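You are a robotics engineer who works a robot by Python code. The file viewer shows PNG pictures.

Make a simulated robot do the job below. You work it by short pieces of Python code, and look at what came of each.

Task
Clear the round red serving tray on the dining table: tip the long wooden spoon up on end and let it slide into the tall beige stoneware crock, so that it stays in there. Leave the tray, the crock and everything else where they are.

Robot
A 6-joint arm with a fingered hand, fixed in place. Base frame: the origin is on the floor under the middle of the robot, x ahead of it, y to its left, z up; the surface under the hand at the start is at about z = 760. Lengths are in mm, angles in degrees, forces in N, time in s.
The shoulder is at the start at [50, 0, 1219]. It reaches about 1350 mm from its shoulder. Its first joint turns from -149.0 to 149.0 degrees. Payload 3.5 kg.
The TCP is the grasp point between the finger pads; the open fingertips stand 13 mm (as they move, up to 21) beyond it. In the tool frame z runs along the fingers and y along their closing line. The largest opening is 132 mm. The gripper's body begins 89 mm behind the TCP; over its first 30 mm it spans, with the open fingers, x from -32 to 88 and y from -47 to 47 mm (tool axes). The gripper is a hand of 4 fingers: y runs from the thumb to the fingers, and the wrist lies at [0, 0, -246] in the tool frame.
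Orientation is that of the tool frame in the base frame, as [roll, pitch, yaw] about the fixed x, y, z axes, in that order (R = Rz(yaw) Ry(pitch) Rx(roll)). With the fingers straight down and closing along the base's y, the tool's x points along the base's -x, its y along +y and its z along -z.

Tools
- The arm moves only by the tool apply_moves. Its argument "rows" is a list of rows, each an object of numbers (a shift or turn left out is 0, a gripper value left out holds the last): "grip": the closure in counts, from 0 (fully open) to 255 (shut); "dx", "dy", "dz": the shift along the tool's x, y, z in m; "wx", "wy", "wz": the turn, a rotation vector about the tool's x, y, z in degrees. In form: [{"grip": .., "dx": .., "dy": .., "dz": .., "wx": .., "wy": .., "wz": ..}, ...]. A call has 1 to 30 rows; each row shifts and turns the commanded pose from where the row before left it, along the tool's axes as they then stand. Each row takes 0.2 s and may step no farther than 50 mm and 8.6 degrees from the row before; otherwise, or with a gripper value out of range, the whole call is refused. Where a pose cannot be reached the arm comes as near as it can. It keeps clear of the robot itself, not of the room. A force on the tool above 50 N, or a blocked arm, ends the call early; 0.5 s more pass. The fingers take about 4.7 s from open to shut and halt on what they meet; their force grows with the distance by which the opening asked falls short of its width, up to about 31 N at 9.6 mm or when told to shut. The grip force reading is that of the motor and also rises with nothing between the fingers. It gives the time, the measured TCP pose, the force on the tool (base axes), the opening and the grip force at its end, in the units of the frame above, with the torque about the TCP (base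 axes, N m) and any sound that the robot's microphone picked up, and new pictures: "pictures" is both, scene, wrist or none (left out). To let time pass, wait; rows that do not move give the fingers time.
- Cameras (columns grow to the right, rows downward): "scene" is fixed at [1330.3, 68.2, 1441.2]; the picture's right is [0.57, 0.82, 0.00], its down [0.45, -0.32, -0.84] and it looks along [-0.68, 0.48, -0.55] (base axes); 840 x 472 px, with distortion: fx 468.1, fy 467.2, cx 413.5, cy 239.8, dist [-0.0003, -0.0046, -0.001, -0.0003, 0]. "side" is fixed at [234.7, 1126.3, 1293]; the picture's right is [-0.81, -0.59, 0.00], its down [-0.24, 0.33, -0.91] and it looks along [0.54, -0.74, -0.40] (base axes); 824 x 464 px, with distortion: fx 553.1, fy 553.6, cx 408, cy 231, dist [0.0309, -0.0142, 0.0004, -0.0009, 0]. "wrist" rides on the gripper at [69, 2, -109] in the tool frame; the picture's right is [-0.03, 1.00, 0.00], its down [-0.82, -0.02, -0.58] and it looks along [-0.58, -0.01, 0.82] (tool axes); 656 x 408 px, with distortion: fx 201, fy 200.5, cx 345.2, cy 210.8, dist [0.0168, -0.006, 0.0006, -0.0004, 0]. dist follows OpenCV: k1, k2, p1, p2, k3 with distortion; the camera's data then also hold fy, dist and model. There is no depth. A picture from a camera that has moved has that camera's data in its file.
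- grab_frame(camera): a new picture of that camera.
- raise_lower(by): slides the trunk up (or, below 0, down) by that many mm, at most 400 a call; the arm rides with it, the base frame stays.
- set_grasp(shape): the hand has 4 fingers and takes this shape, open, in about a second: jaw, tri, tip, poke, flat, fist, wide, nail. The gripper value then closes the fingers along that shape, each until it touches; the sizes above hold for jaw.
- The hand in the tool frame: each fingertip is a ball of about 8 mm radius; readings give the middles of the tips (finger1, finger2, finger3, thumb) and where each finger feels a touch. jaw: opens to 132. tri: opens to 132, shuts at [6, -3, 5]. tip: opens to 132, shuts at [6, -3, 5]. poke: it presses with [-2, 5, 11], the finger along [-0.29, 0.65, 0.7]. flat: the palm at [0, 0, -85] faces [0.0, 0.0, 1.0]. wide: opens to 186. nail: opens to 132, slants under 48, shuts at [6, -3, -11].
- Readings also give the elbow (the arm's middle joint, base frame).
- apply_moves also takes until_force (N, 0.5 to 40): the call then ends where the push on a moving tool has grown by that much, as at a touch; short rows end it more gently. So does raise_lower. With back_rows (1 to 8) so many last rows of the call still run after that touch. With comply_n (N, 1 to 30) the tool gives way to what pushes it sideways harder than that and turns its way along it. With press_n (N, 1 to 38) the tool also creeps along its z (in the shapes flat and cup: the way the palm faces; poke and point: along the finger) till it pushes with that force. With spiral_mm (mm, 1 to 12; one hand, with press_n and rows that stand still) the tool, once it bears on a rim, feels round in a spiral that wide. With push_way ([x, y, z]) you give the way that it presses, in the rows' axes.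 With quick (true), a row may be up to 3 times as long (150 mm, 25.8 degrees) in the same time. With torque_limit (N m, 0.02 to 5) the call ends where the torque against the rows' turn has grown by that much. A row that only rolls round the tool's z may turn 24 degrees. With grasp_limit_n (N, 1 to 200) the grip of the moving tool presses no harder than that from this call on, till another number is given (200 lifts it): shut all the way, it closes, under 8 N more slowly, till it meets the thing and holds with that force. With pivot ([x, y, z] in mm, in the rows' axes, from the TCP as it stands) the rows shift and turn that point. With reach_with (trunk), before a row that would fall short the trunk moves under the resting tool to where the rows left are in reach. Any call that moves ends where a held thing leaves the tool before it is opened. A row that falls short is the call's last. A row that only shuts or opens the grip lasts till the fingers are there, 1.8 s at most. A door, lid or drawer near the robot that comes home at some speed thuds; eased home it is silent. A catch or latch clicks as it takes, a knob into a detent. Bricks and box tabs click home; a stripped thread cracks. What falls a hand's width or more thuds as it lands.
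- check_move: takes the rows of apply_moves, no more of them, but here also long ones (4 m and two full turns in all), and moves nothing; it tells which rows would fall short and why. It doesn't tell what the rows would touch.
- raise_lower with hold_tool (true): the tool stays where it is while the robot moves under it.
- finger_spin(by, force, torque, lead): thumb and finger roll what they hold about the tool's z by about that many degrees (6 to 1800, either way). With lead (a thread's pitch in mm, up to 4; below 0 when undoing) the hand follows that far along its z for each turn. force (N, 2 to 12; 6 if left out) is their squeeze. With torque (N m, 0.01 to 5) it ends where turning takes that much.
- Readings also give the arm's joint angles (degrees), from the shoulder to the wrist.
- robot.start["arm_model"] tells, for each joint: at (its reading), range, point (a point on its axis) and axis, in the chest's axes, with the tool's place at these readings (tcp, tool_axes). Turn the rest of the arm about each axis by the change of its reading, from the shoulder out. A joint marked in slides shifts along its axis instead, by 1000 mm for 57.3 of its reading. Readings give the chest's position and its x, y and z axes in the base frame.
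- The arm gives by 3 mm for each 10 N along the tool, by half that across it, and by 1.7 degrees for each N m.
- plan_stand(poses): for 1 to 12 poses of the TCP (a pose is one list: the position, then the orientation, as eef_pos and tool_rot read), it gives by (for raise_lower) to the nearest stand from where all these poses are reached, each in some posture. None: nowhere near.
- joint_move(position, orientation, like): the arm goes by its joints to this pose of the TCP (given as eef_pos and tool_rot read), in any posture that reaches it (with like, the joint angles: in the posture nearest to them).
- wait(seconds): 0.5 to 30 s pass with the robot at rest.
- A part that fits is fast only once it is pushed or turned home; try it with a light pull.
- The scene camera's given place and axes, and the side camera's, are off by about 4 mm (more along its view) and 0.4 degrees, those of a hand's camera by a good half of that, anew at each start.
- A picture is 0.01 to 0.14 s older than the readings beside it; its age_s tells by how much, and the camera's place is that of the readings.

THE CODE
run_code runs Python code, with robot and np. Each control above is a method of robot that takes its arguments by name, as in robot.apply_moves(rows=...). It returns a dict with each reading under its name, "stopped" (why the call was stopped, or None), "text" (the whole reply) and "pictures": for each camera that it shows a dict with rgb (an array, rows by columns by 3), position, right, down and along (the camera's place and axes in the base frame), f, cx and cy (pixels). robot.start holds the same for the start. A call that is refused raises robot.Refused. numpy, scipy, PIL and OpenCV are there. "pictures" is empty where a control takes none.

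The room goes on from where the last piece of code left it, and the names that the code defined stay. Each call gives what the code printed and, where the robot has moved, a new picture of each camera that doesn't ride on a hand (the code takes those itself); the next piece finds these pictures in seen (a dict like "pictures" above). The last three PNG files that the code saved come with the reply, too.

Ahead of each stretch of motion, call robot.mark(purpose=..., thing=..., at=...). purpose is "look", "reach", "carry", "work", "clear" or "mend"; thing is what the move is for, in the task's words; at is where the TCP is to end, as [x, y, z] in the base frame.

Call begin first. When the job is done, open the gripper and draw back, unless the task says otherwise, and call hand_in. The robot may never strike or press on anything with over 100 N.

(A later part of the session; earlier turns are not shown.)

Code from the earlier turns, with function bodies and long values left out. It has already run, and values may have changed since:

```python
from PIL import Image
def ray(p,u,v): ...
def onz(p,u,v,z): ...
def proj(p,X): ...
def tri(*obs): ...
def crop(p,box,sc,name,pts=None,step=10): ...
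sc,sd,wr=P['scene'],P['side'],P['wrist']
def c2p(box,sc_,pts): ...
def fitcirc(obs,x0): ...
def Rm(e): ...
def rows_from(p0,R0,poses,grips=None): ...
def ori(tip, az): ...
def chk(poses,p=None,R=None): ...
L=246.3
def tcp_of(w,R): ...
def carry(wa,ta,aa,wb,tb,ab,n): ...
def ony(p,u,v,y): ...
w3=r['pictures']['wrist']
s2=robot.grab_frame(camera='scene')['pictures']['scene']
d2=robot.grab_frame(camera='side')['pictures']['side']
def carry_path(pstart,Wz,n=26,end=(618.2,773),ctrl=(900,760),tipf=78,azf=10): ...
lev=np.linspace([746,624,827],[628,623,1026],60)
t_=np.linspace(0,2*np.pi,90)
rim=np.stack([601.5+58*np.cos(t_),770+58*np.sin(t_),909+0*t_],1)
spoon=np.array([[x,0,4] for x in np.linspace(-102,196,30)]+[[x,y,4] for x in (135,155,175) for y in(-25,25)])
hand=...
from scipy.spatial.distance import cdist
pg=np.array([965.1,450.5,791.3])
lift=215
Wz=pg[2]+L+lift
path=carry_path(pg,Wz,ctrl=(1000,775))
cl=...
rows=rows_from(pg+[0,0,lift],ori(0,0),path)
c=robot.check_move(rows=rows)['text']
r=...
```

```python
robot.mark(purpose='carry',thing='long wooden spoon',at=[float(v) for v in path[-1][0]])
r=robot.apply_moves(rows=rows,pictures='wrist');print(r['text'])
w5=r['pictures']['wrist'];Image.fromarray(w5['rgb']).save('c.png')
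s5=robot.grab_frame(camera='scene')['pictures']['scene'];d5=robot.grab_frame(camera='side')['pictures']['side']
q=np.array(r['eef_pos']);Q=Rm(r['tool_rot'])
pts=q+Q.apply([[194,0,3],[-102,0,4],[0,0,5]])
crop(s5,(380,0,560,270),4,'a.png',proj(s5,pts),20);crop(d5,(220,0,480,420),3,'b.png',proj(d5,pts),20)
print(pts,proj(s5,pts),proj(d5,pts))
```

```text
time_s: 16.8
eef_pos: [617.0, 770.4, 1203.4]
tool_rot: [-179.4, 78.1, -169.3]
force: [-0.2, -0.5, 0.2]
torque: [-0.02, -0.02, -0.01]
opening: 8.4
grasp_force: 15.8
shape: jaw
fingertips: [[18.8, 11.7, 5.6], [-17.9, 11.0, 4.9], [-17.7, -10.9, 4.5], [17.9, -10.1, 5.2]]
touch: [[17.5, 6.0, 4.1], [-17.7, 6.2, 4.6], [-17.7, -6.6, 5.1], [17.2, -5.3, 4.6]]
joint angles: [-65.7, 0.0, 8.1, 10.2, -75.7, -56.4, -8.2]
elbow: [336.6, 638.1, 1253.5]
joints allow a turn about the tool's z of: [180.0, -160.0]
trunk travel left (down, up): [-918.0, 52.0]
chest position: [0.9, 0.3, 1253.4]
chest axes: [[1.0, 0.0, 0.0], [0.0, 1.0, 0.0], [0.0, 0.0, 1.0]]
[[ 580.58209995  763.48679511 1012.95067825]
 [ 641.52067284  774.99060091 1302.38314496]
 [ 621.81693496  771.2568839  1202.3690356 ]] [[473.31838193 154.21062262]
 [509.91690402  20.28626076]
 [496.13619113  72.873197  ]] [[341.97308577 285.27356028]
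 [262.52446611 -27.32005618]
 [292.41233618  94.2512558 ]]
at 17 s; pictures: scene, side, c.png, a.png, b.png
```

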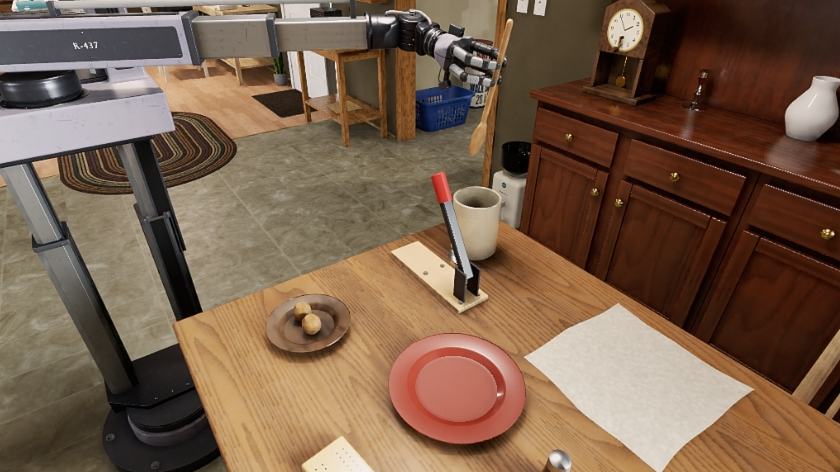

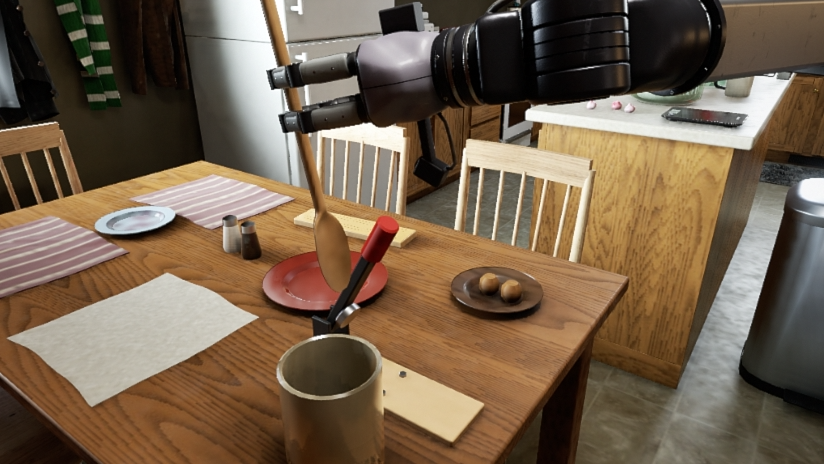

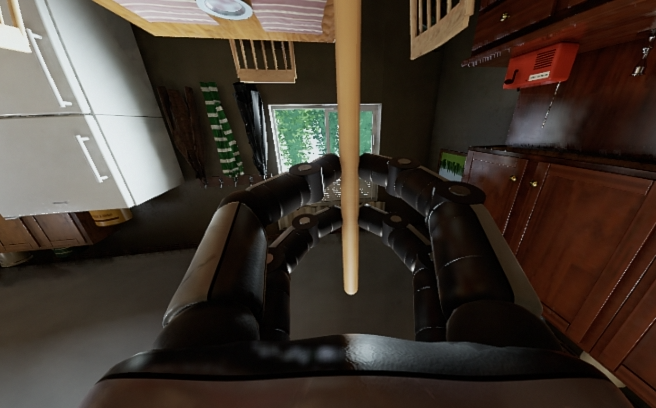

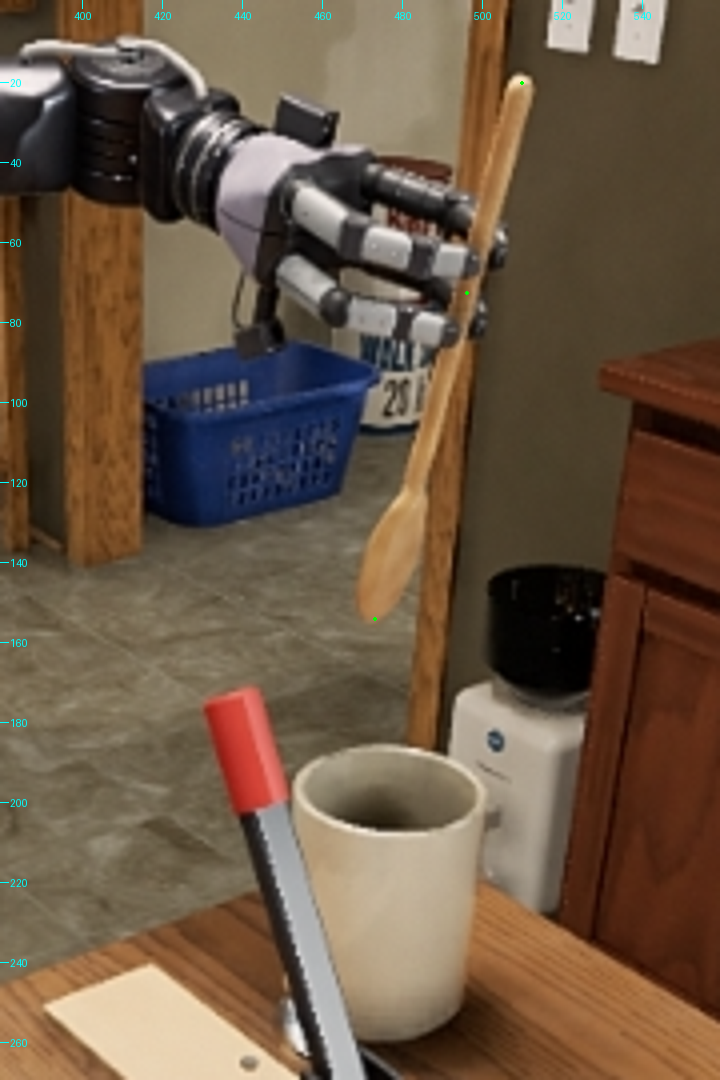

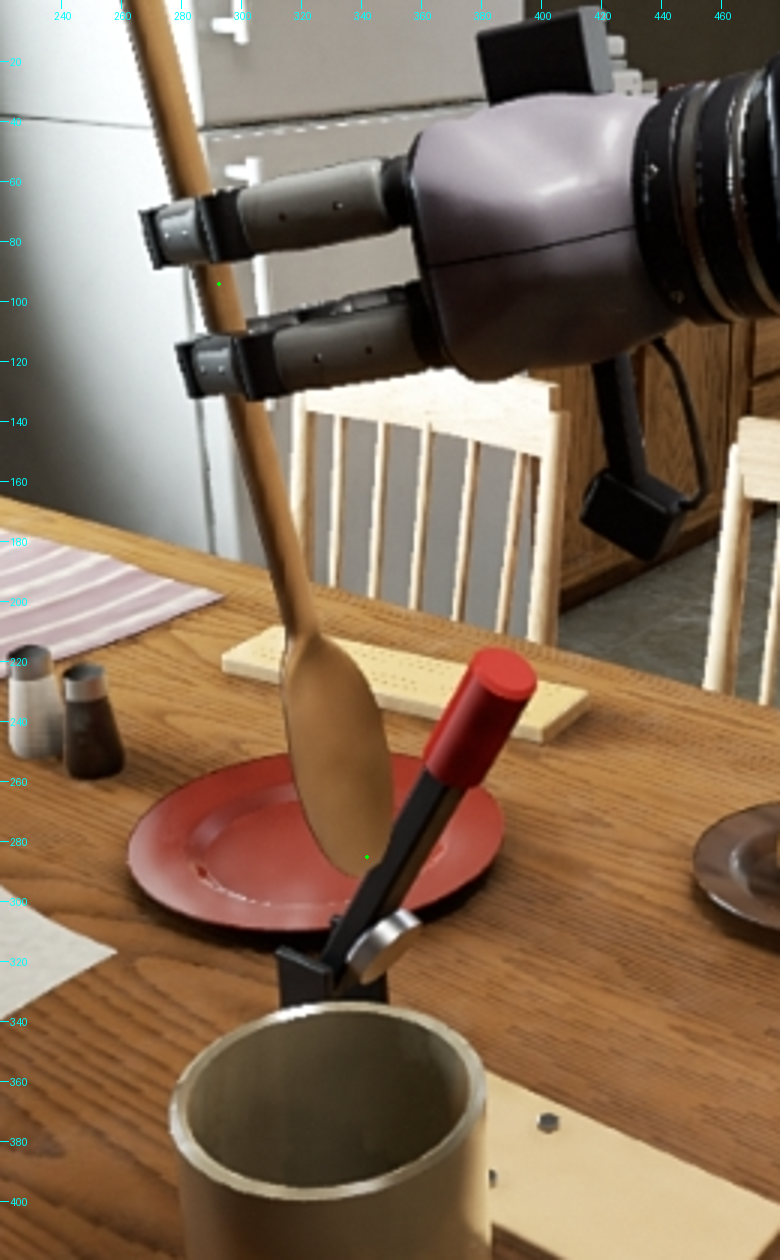

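```python
C=np.array([601.5,768.4])
for nm,a,b in [('tip',(472.7,154.5),(340,291.5)),('neck',(483,121),(320,211)),('cam',(444.5,84),(431,170)),('cam front',(450,84),(414,171))]:
    X,e=tri((s5,*a),(d5,*b));print(nm,X.round(1),e,'from axis',np.linalg.norm(X[:2]-C).round(1))
```

```text
tip [ 576.6  768.1 1009.4] [2.0, 2.0] from axis 24.9
neck [ 595.4  772.  1094.1] [0.6, 0.6] from axis 7.1
cam [ 480.7  752.  1152. ] [0.7, 0.7] from axis 122.0
cam front [ 490.3  761.5 1152.2] [1.8, 1.8] from axis 111.4
at 17 s; pictures: none, as the robot has not moved
```

```python
robot.mark(purpose='carry',thing='long wooden spoon',at=[617,771,965])
r=robot.raise_lower(by=-180);print(r['eef_pos'],r['force'],r['stopped'])
if r['stopped'] is None:
    r=robot.raise_lower(by=-58,until_force=2.5)
print(r['text'])
s6=robot.grab_frame(camera='scene')['pictures']['scene'];d6=robot.grab_frame(camera='side')['pictures']['side']
crop(s6,(380,100,560,290),5,'a.png',None,20);crop(d6,(220,170,520,464),3,'b.png',None,20)
```

```text
[616.1, 769.5, 1022.5] [-0.1, 0.2, -1.9] None
time_s: 23.3
eef_pos: [615.8, 770.3, 966.1]
tool_rot: [-179.5, 77.8, -169.4]
force: [1.3, 0.0, 0.0]
torque: [0.01, -0.01, 0.05]
opening: 8.4
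grasp_force: 15.9
shape: jaw
fingertips: [[18.8, 11.7, 5.6], [-17.9, 11.0, 4.9], [-17.7, -10.9, 4.5], [17.9, -10.1, 5.2]]
touch: [[17.6, 6.4, 3.7], [-17.7, 6.2, 3.7], [-18.5, -6.5, 6.0], [18.2, -5.3, 5.4]]
joint angles: [-65.7, 0.0, 8.1, 10.2, -75.3, -56.4, -8.4]
elbow: [340.8, 638.2, 1020.1]
trunk travel left (down, up): [-680.0, 290.0]
chest position: [1.3, 1.2, 1017.7]
chest axes: [[1.0, 0.0, 0.0], [0.0, 1.0, 0.0], [0.0, 0.0, 1.0]]
at 23 s; pictures: scene, side, a.png, b.png
```

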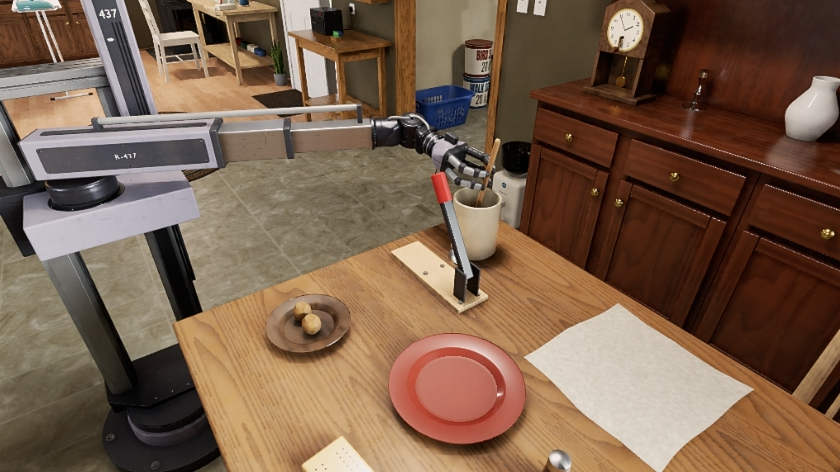

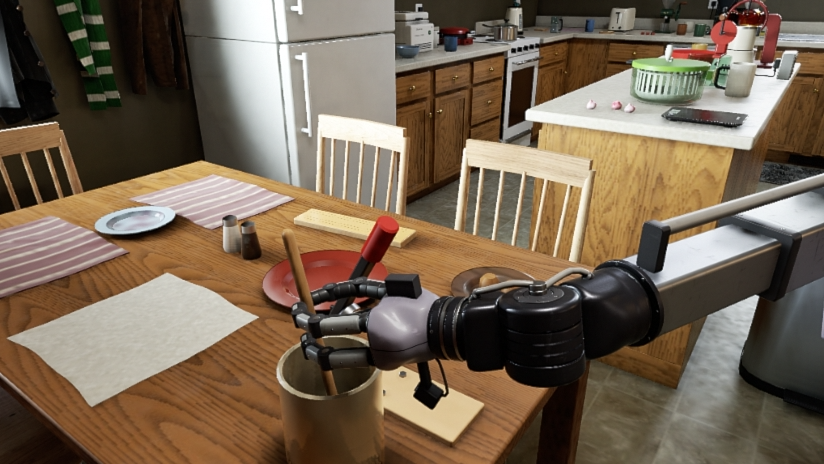

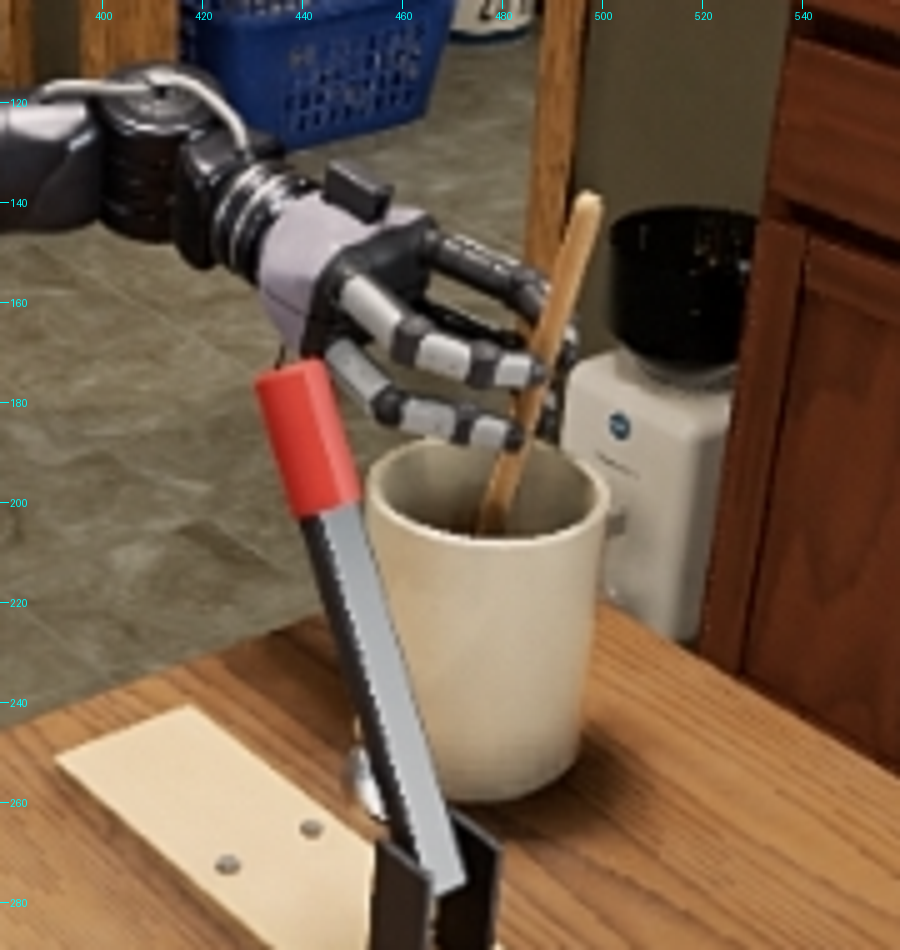

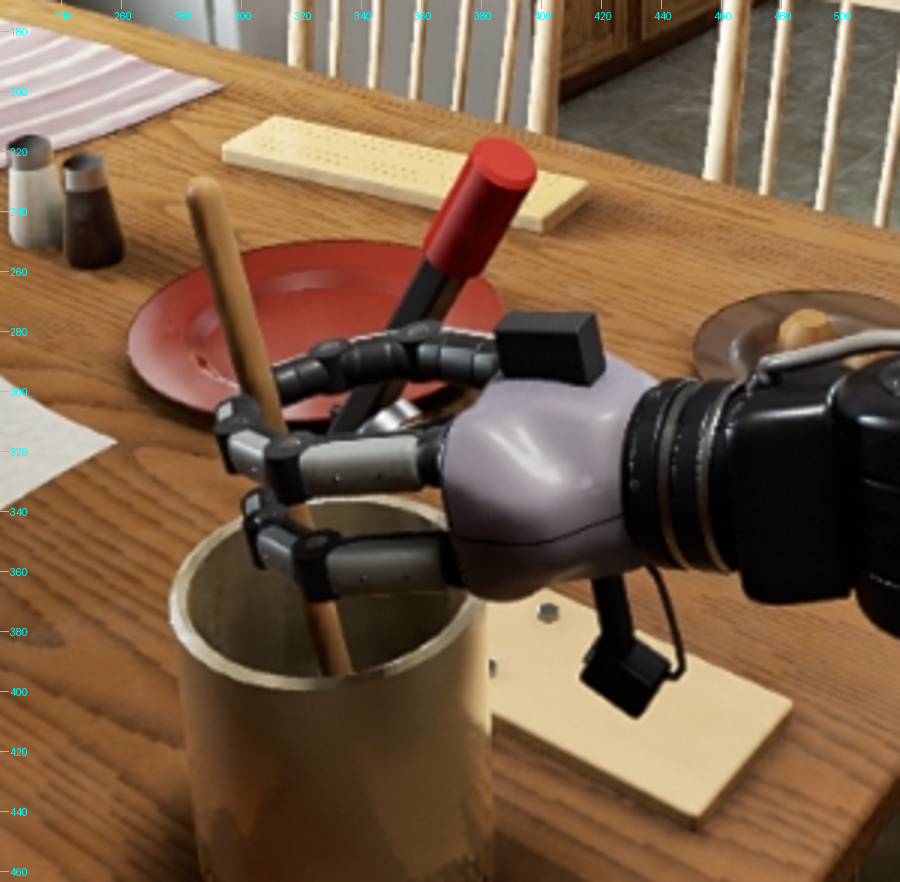

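```python
robot.mark(purpose='clear',thing='long wooden spoon',at=[616,770,966])
r=robot.apply_moves(rows=[dict(grip=140)],pictures='wrist');print(r['text'])
Image.fromarray(r['pictures']['wrist']['rgb']).save('c.png')
s6=robot.grab_frame(camera='scene')['pictures']['scene'];d6=robot.grab_frame(camera='side')['pictures']['side']
crop(s6,(380,100,560,290),5,'a.png',None,20);crop(d6,(220,170,520,464),3,'b.png',None,20)
```

```text
time_s: 24.9
eef_pos: [615.8, 770.3, 966.1]
tool_rot: [-179.5, 77.8, -169.4]
force: [-0.2, -0.4, 0.2]
mean force: [-0.07, -0.04, -0.1]
torque: [0.03, 0.03, -0.01]
opening: 59.3
grasp_force: 0.1
shape: jaw
fingertips: [[18.1, 36.9, 5.4], [-18.3, 37.2, 5.1], [-17.9, -37.2, 4.5], [17.6, -38.1, 4.8]]
joint angles: [-65.7, 0.0, 8.1, 10.2, -75.3, -56.4, -8.4]
elbow: [340.8, 638.2, 1020.1]
joints allow a turn about the tool's z of: [180.0, -160.0]
trunk travel left (down, up): [-680.0, 290.0]
chest position: [1.3, 1.2, 1017.7]
chest axes: [[1.0, 0.0, 0.0], [0.0, 1.0, 0.0], [0.0, 0.0, 1.0]]
at 25 s; pictures: scene, side, c.png, a.png, b.png
```

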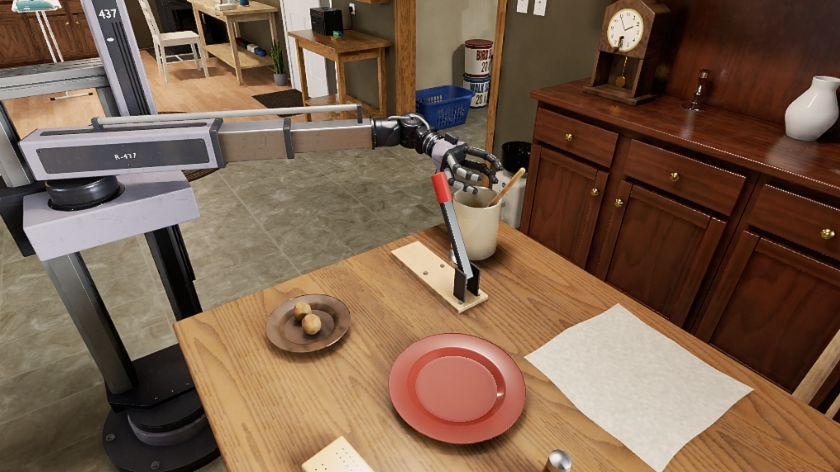

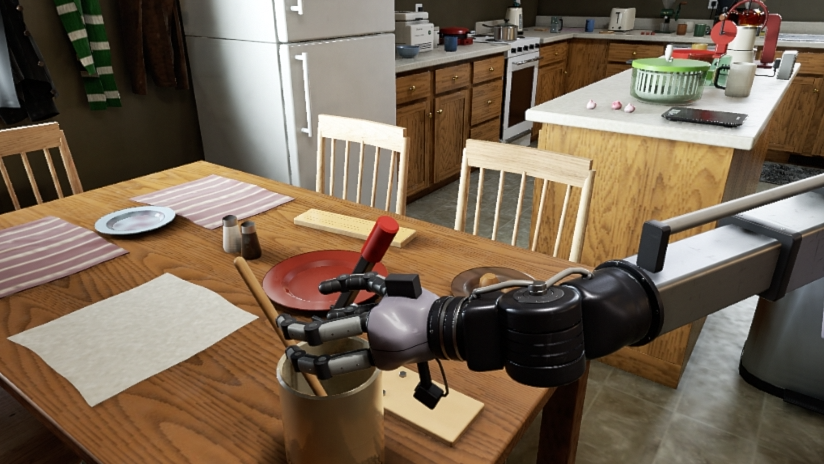

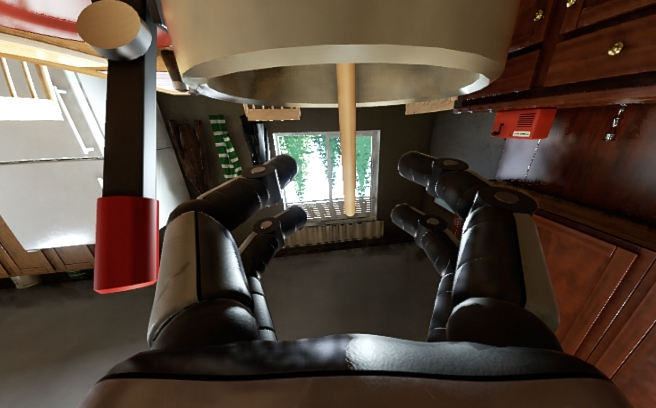

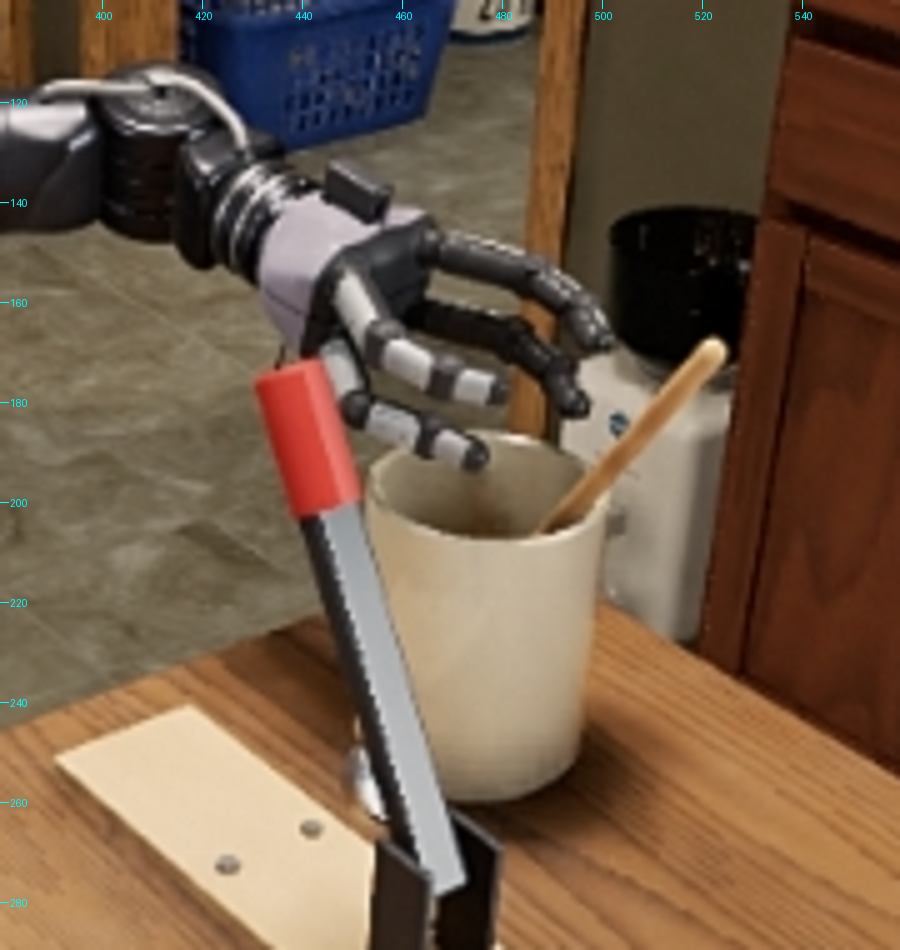

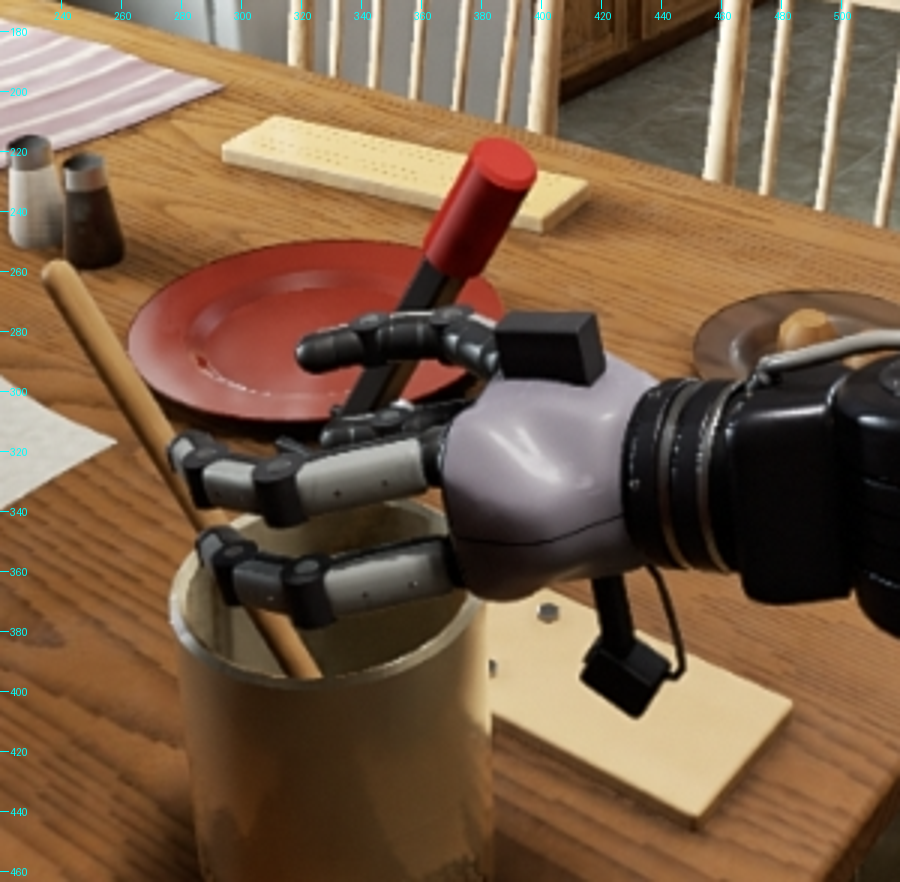

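```python
q=np.array(r['eef_pos']);Q=ori(78,10);dv=-150*np.array([np.cos(np.radians(10)),np.sin(np.radians(10)),0])
n=10;poses=[(q+dv*((i/n)**2*(3-2*i/n)),Q) for i in range(1,n+1)]
rows=rows_from(q,Q,poses,[0]*n)
c=robot.check_move(rows=rows)['text'];print(c)
if c.startswith('every'):
    robot.mark(purpose='clear',thing='long wooden spoon',at=[float(v) for v in q+dv])
    r=robot.apply_moves(rows=rows,pictures='wrist');print(r['text'])
    Image.fromarray(r['pictures']['wrist']['rgb']).save('c.png')
s7=robot.grab_frame(camera='scene')['pictures']['scene'];d7=robot.grab_frame(camera='side')['pictures']['side']
Image.blend(Image.fromarray(s7['rgb']),Image.fromarray(sc['rgb']),.5).resize((1680,944)).save('a.png')
print('handle end',tri((s7,522,169),(d7,238.5,260)))
```

```text
every row is in reach
fingertips at the last pose, as now bent (base frame): [[463.0, 781.0, 946.0], [470.0, 782.0, 981.0], [484.0, 709.0, 981.0], [476.0, 707.0, 946.0]]
time_s: 27.5
eef_pos: [469.6, 744.0, 964.6]
tool_rot: [-179.5, 78.0, -169.4]
force: [-0.2, -0.8, 0.8]
torque: [-0.03, -0.01, 0.03]
opening: 130.6
grasp_force: 0.1
shape: jaw
fingertips: [[18.0, 73.9, 4.3], [-18.7, 74.7, 5.0], [-18.3, -74.9, 5.1], [18.4, -74.0, 4.7]]
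joint angles: [-75.5, 0.0, 6.0, 8.0, -76.9, -65.9, -5.6]
elbow: [207.8, 605.0, 1017.5]
joints allow a turn about the tool's z of: [170.0, -160.0]
trunk travel left (down, up): [-680.0, 290.0]
chest position: [-0.1, -0.3, 1016.1]
chest axes: [[1.0, 0.0, 0.0001], [0.0, 1.0, 0.0], [-0.0001, 0.0, 1.0]]
handle end (array([ 707.16774557,  791.56198885, 1015.94140105]), [0.5, 0.5])
at 28 s; pictures: scene, side, c.png, a.png
```

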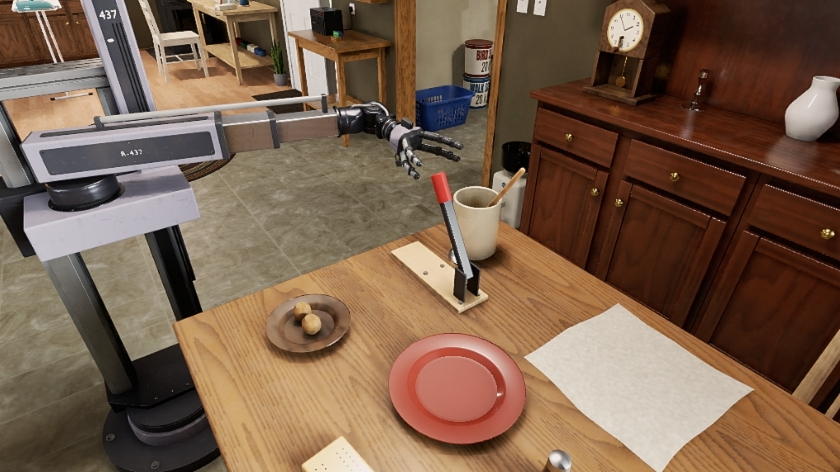

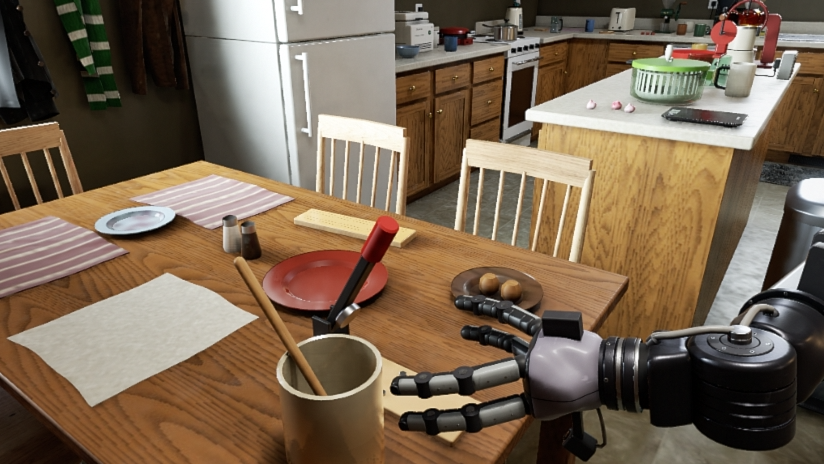

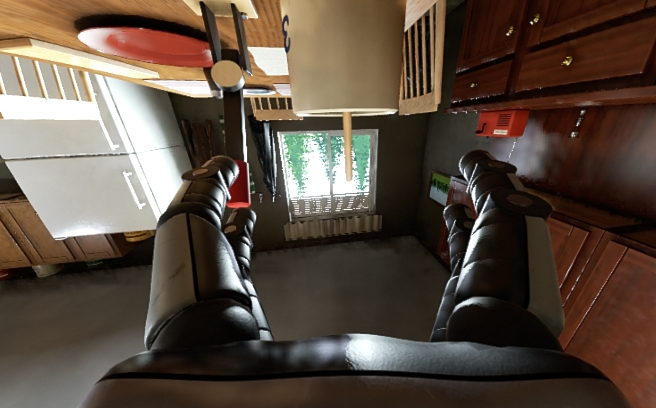

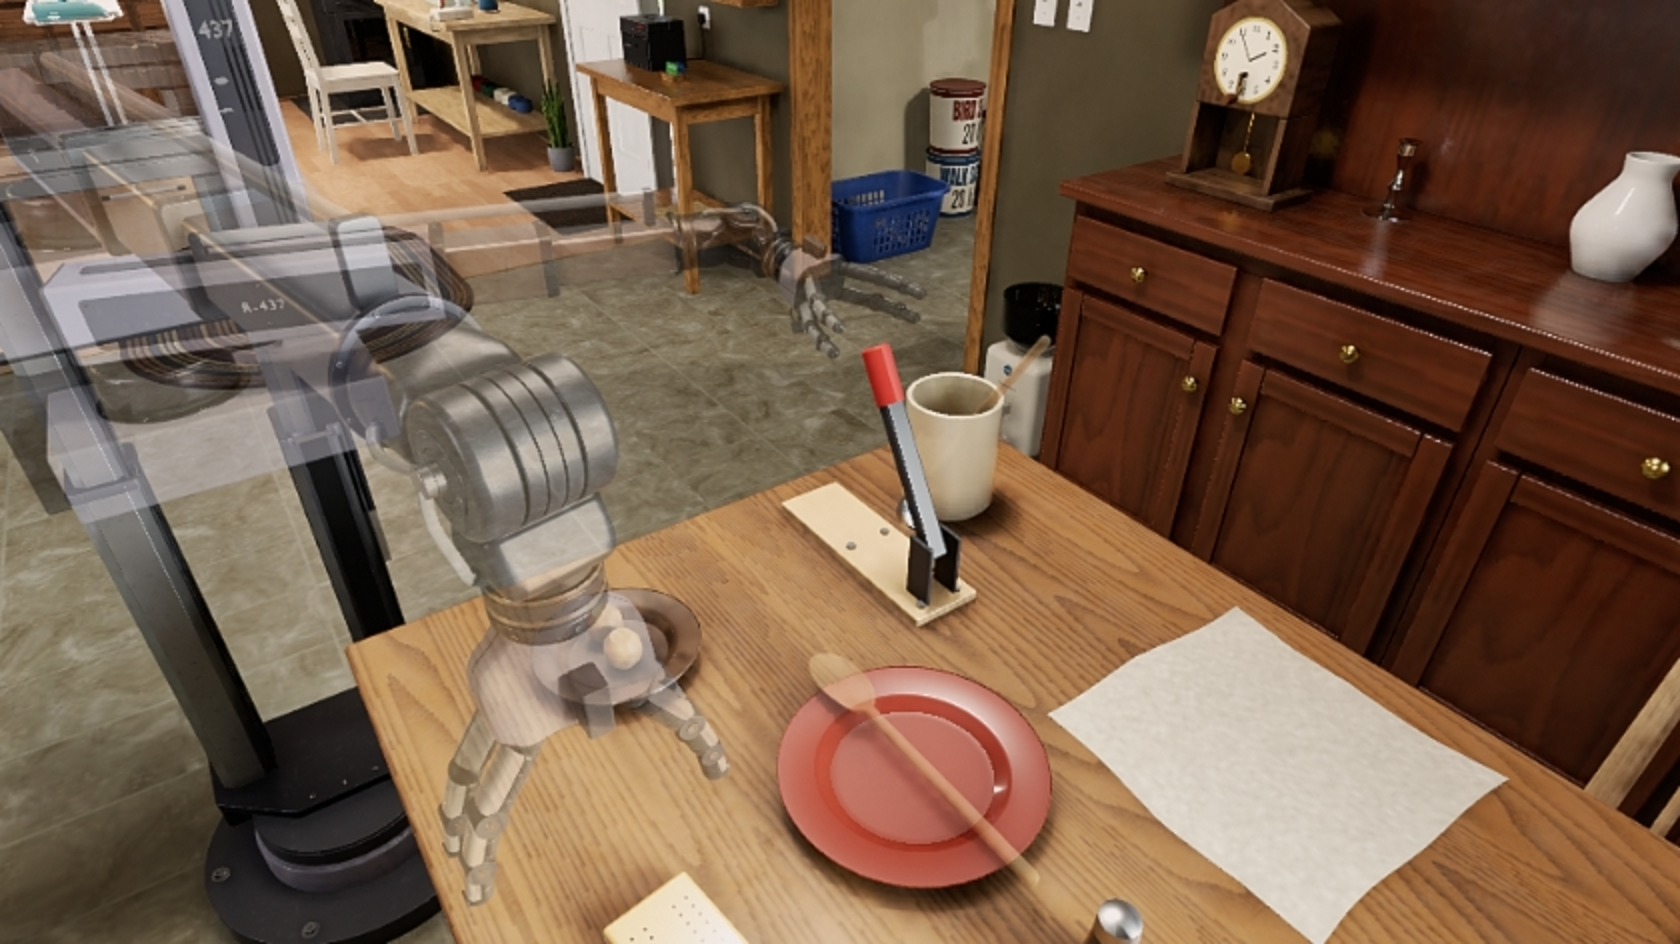

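Request:
hand_in()

```text
Handed in.
```

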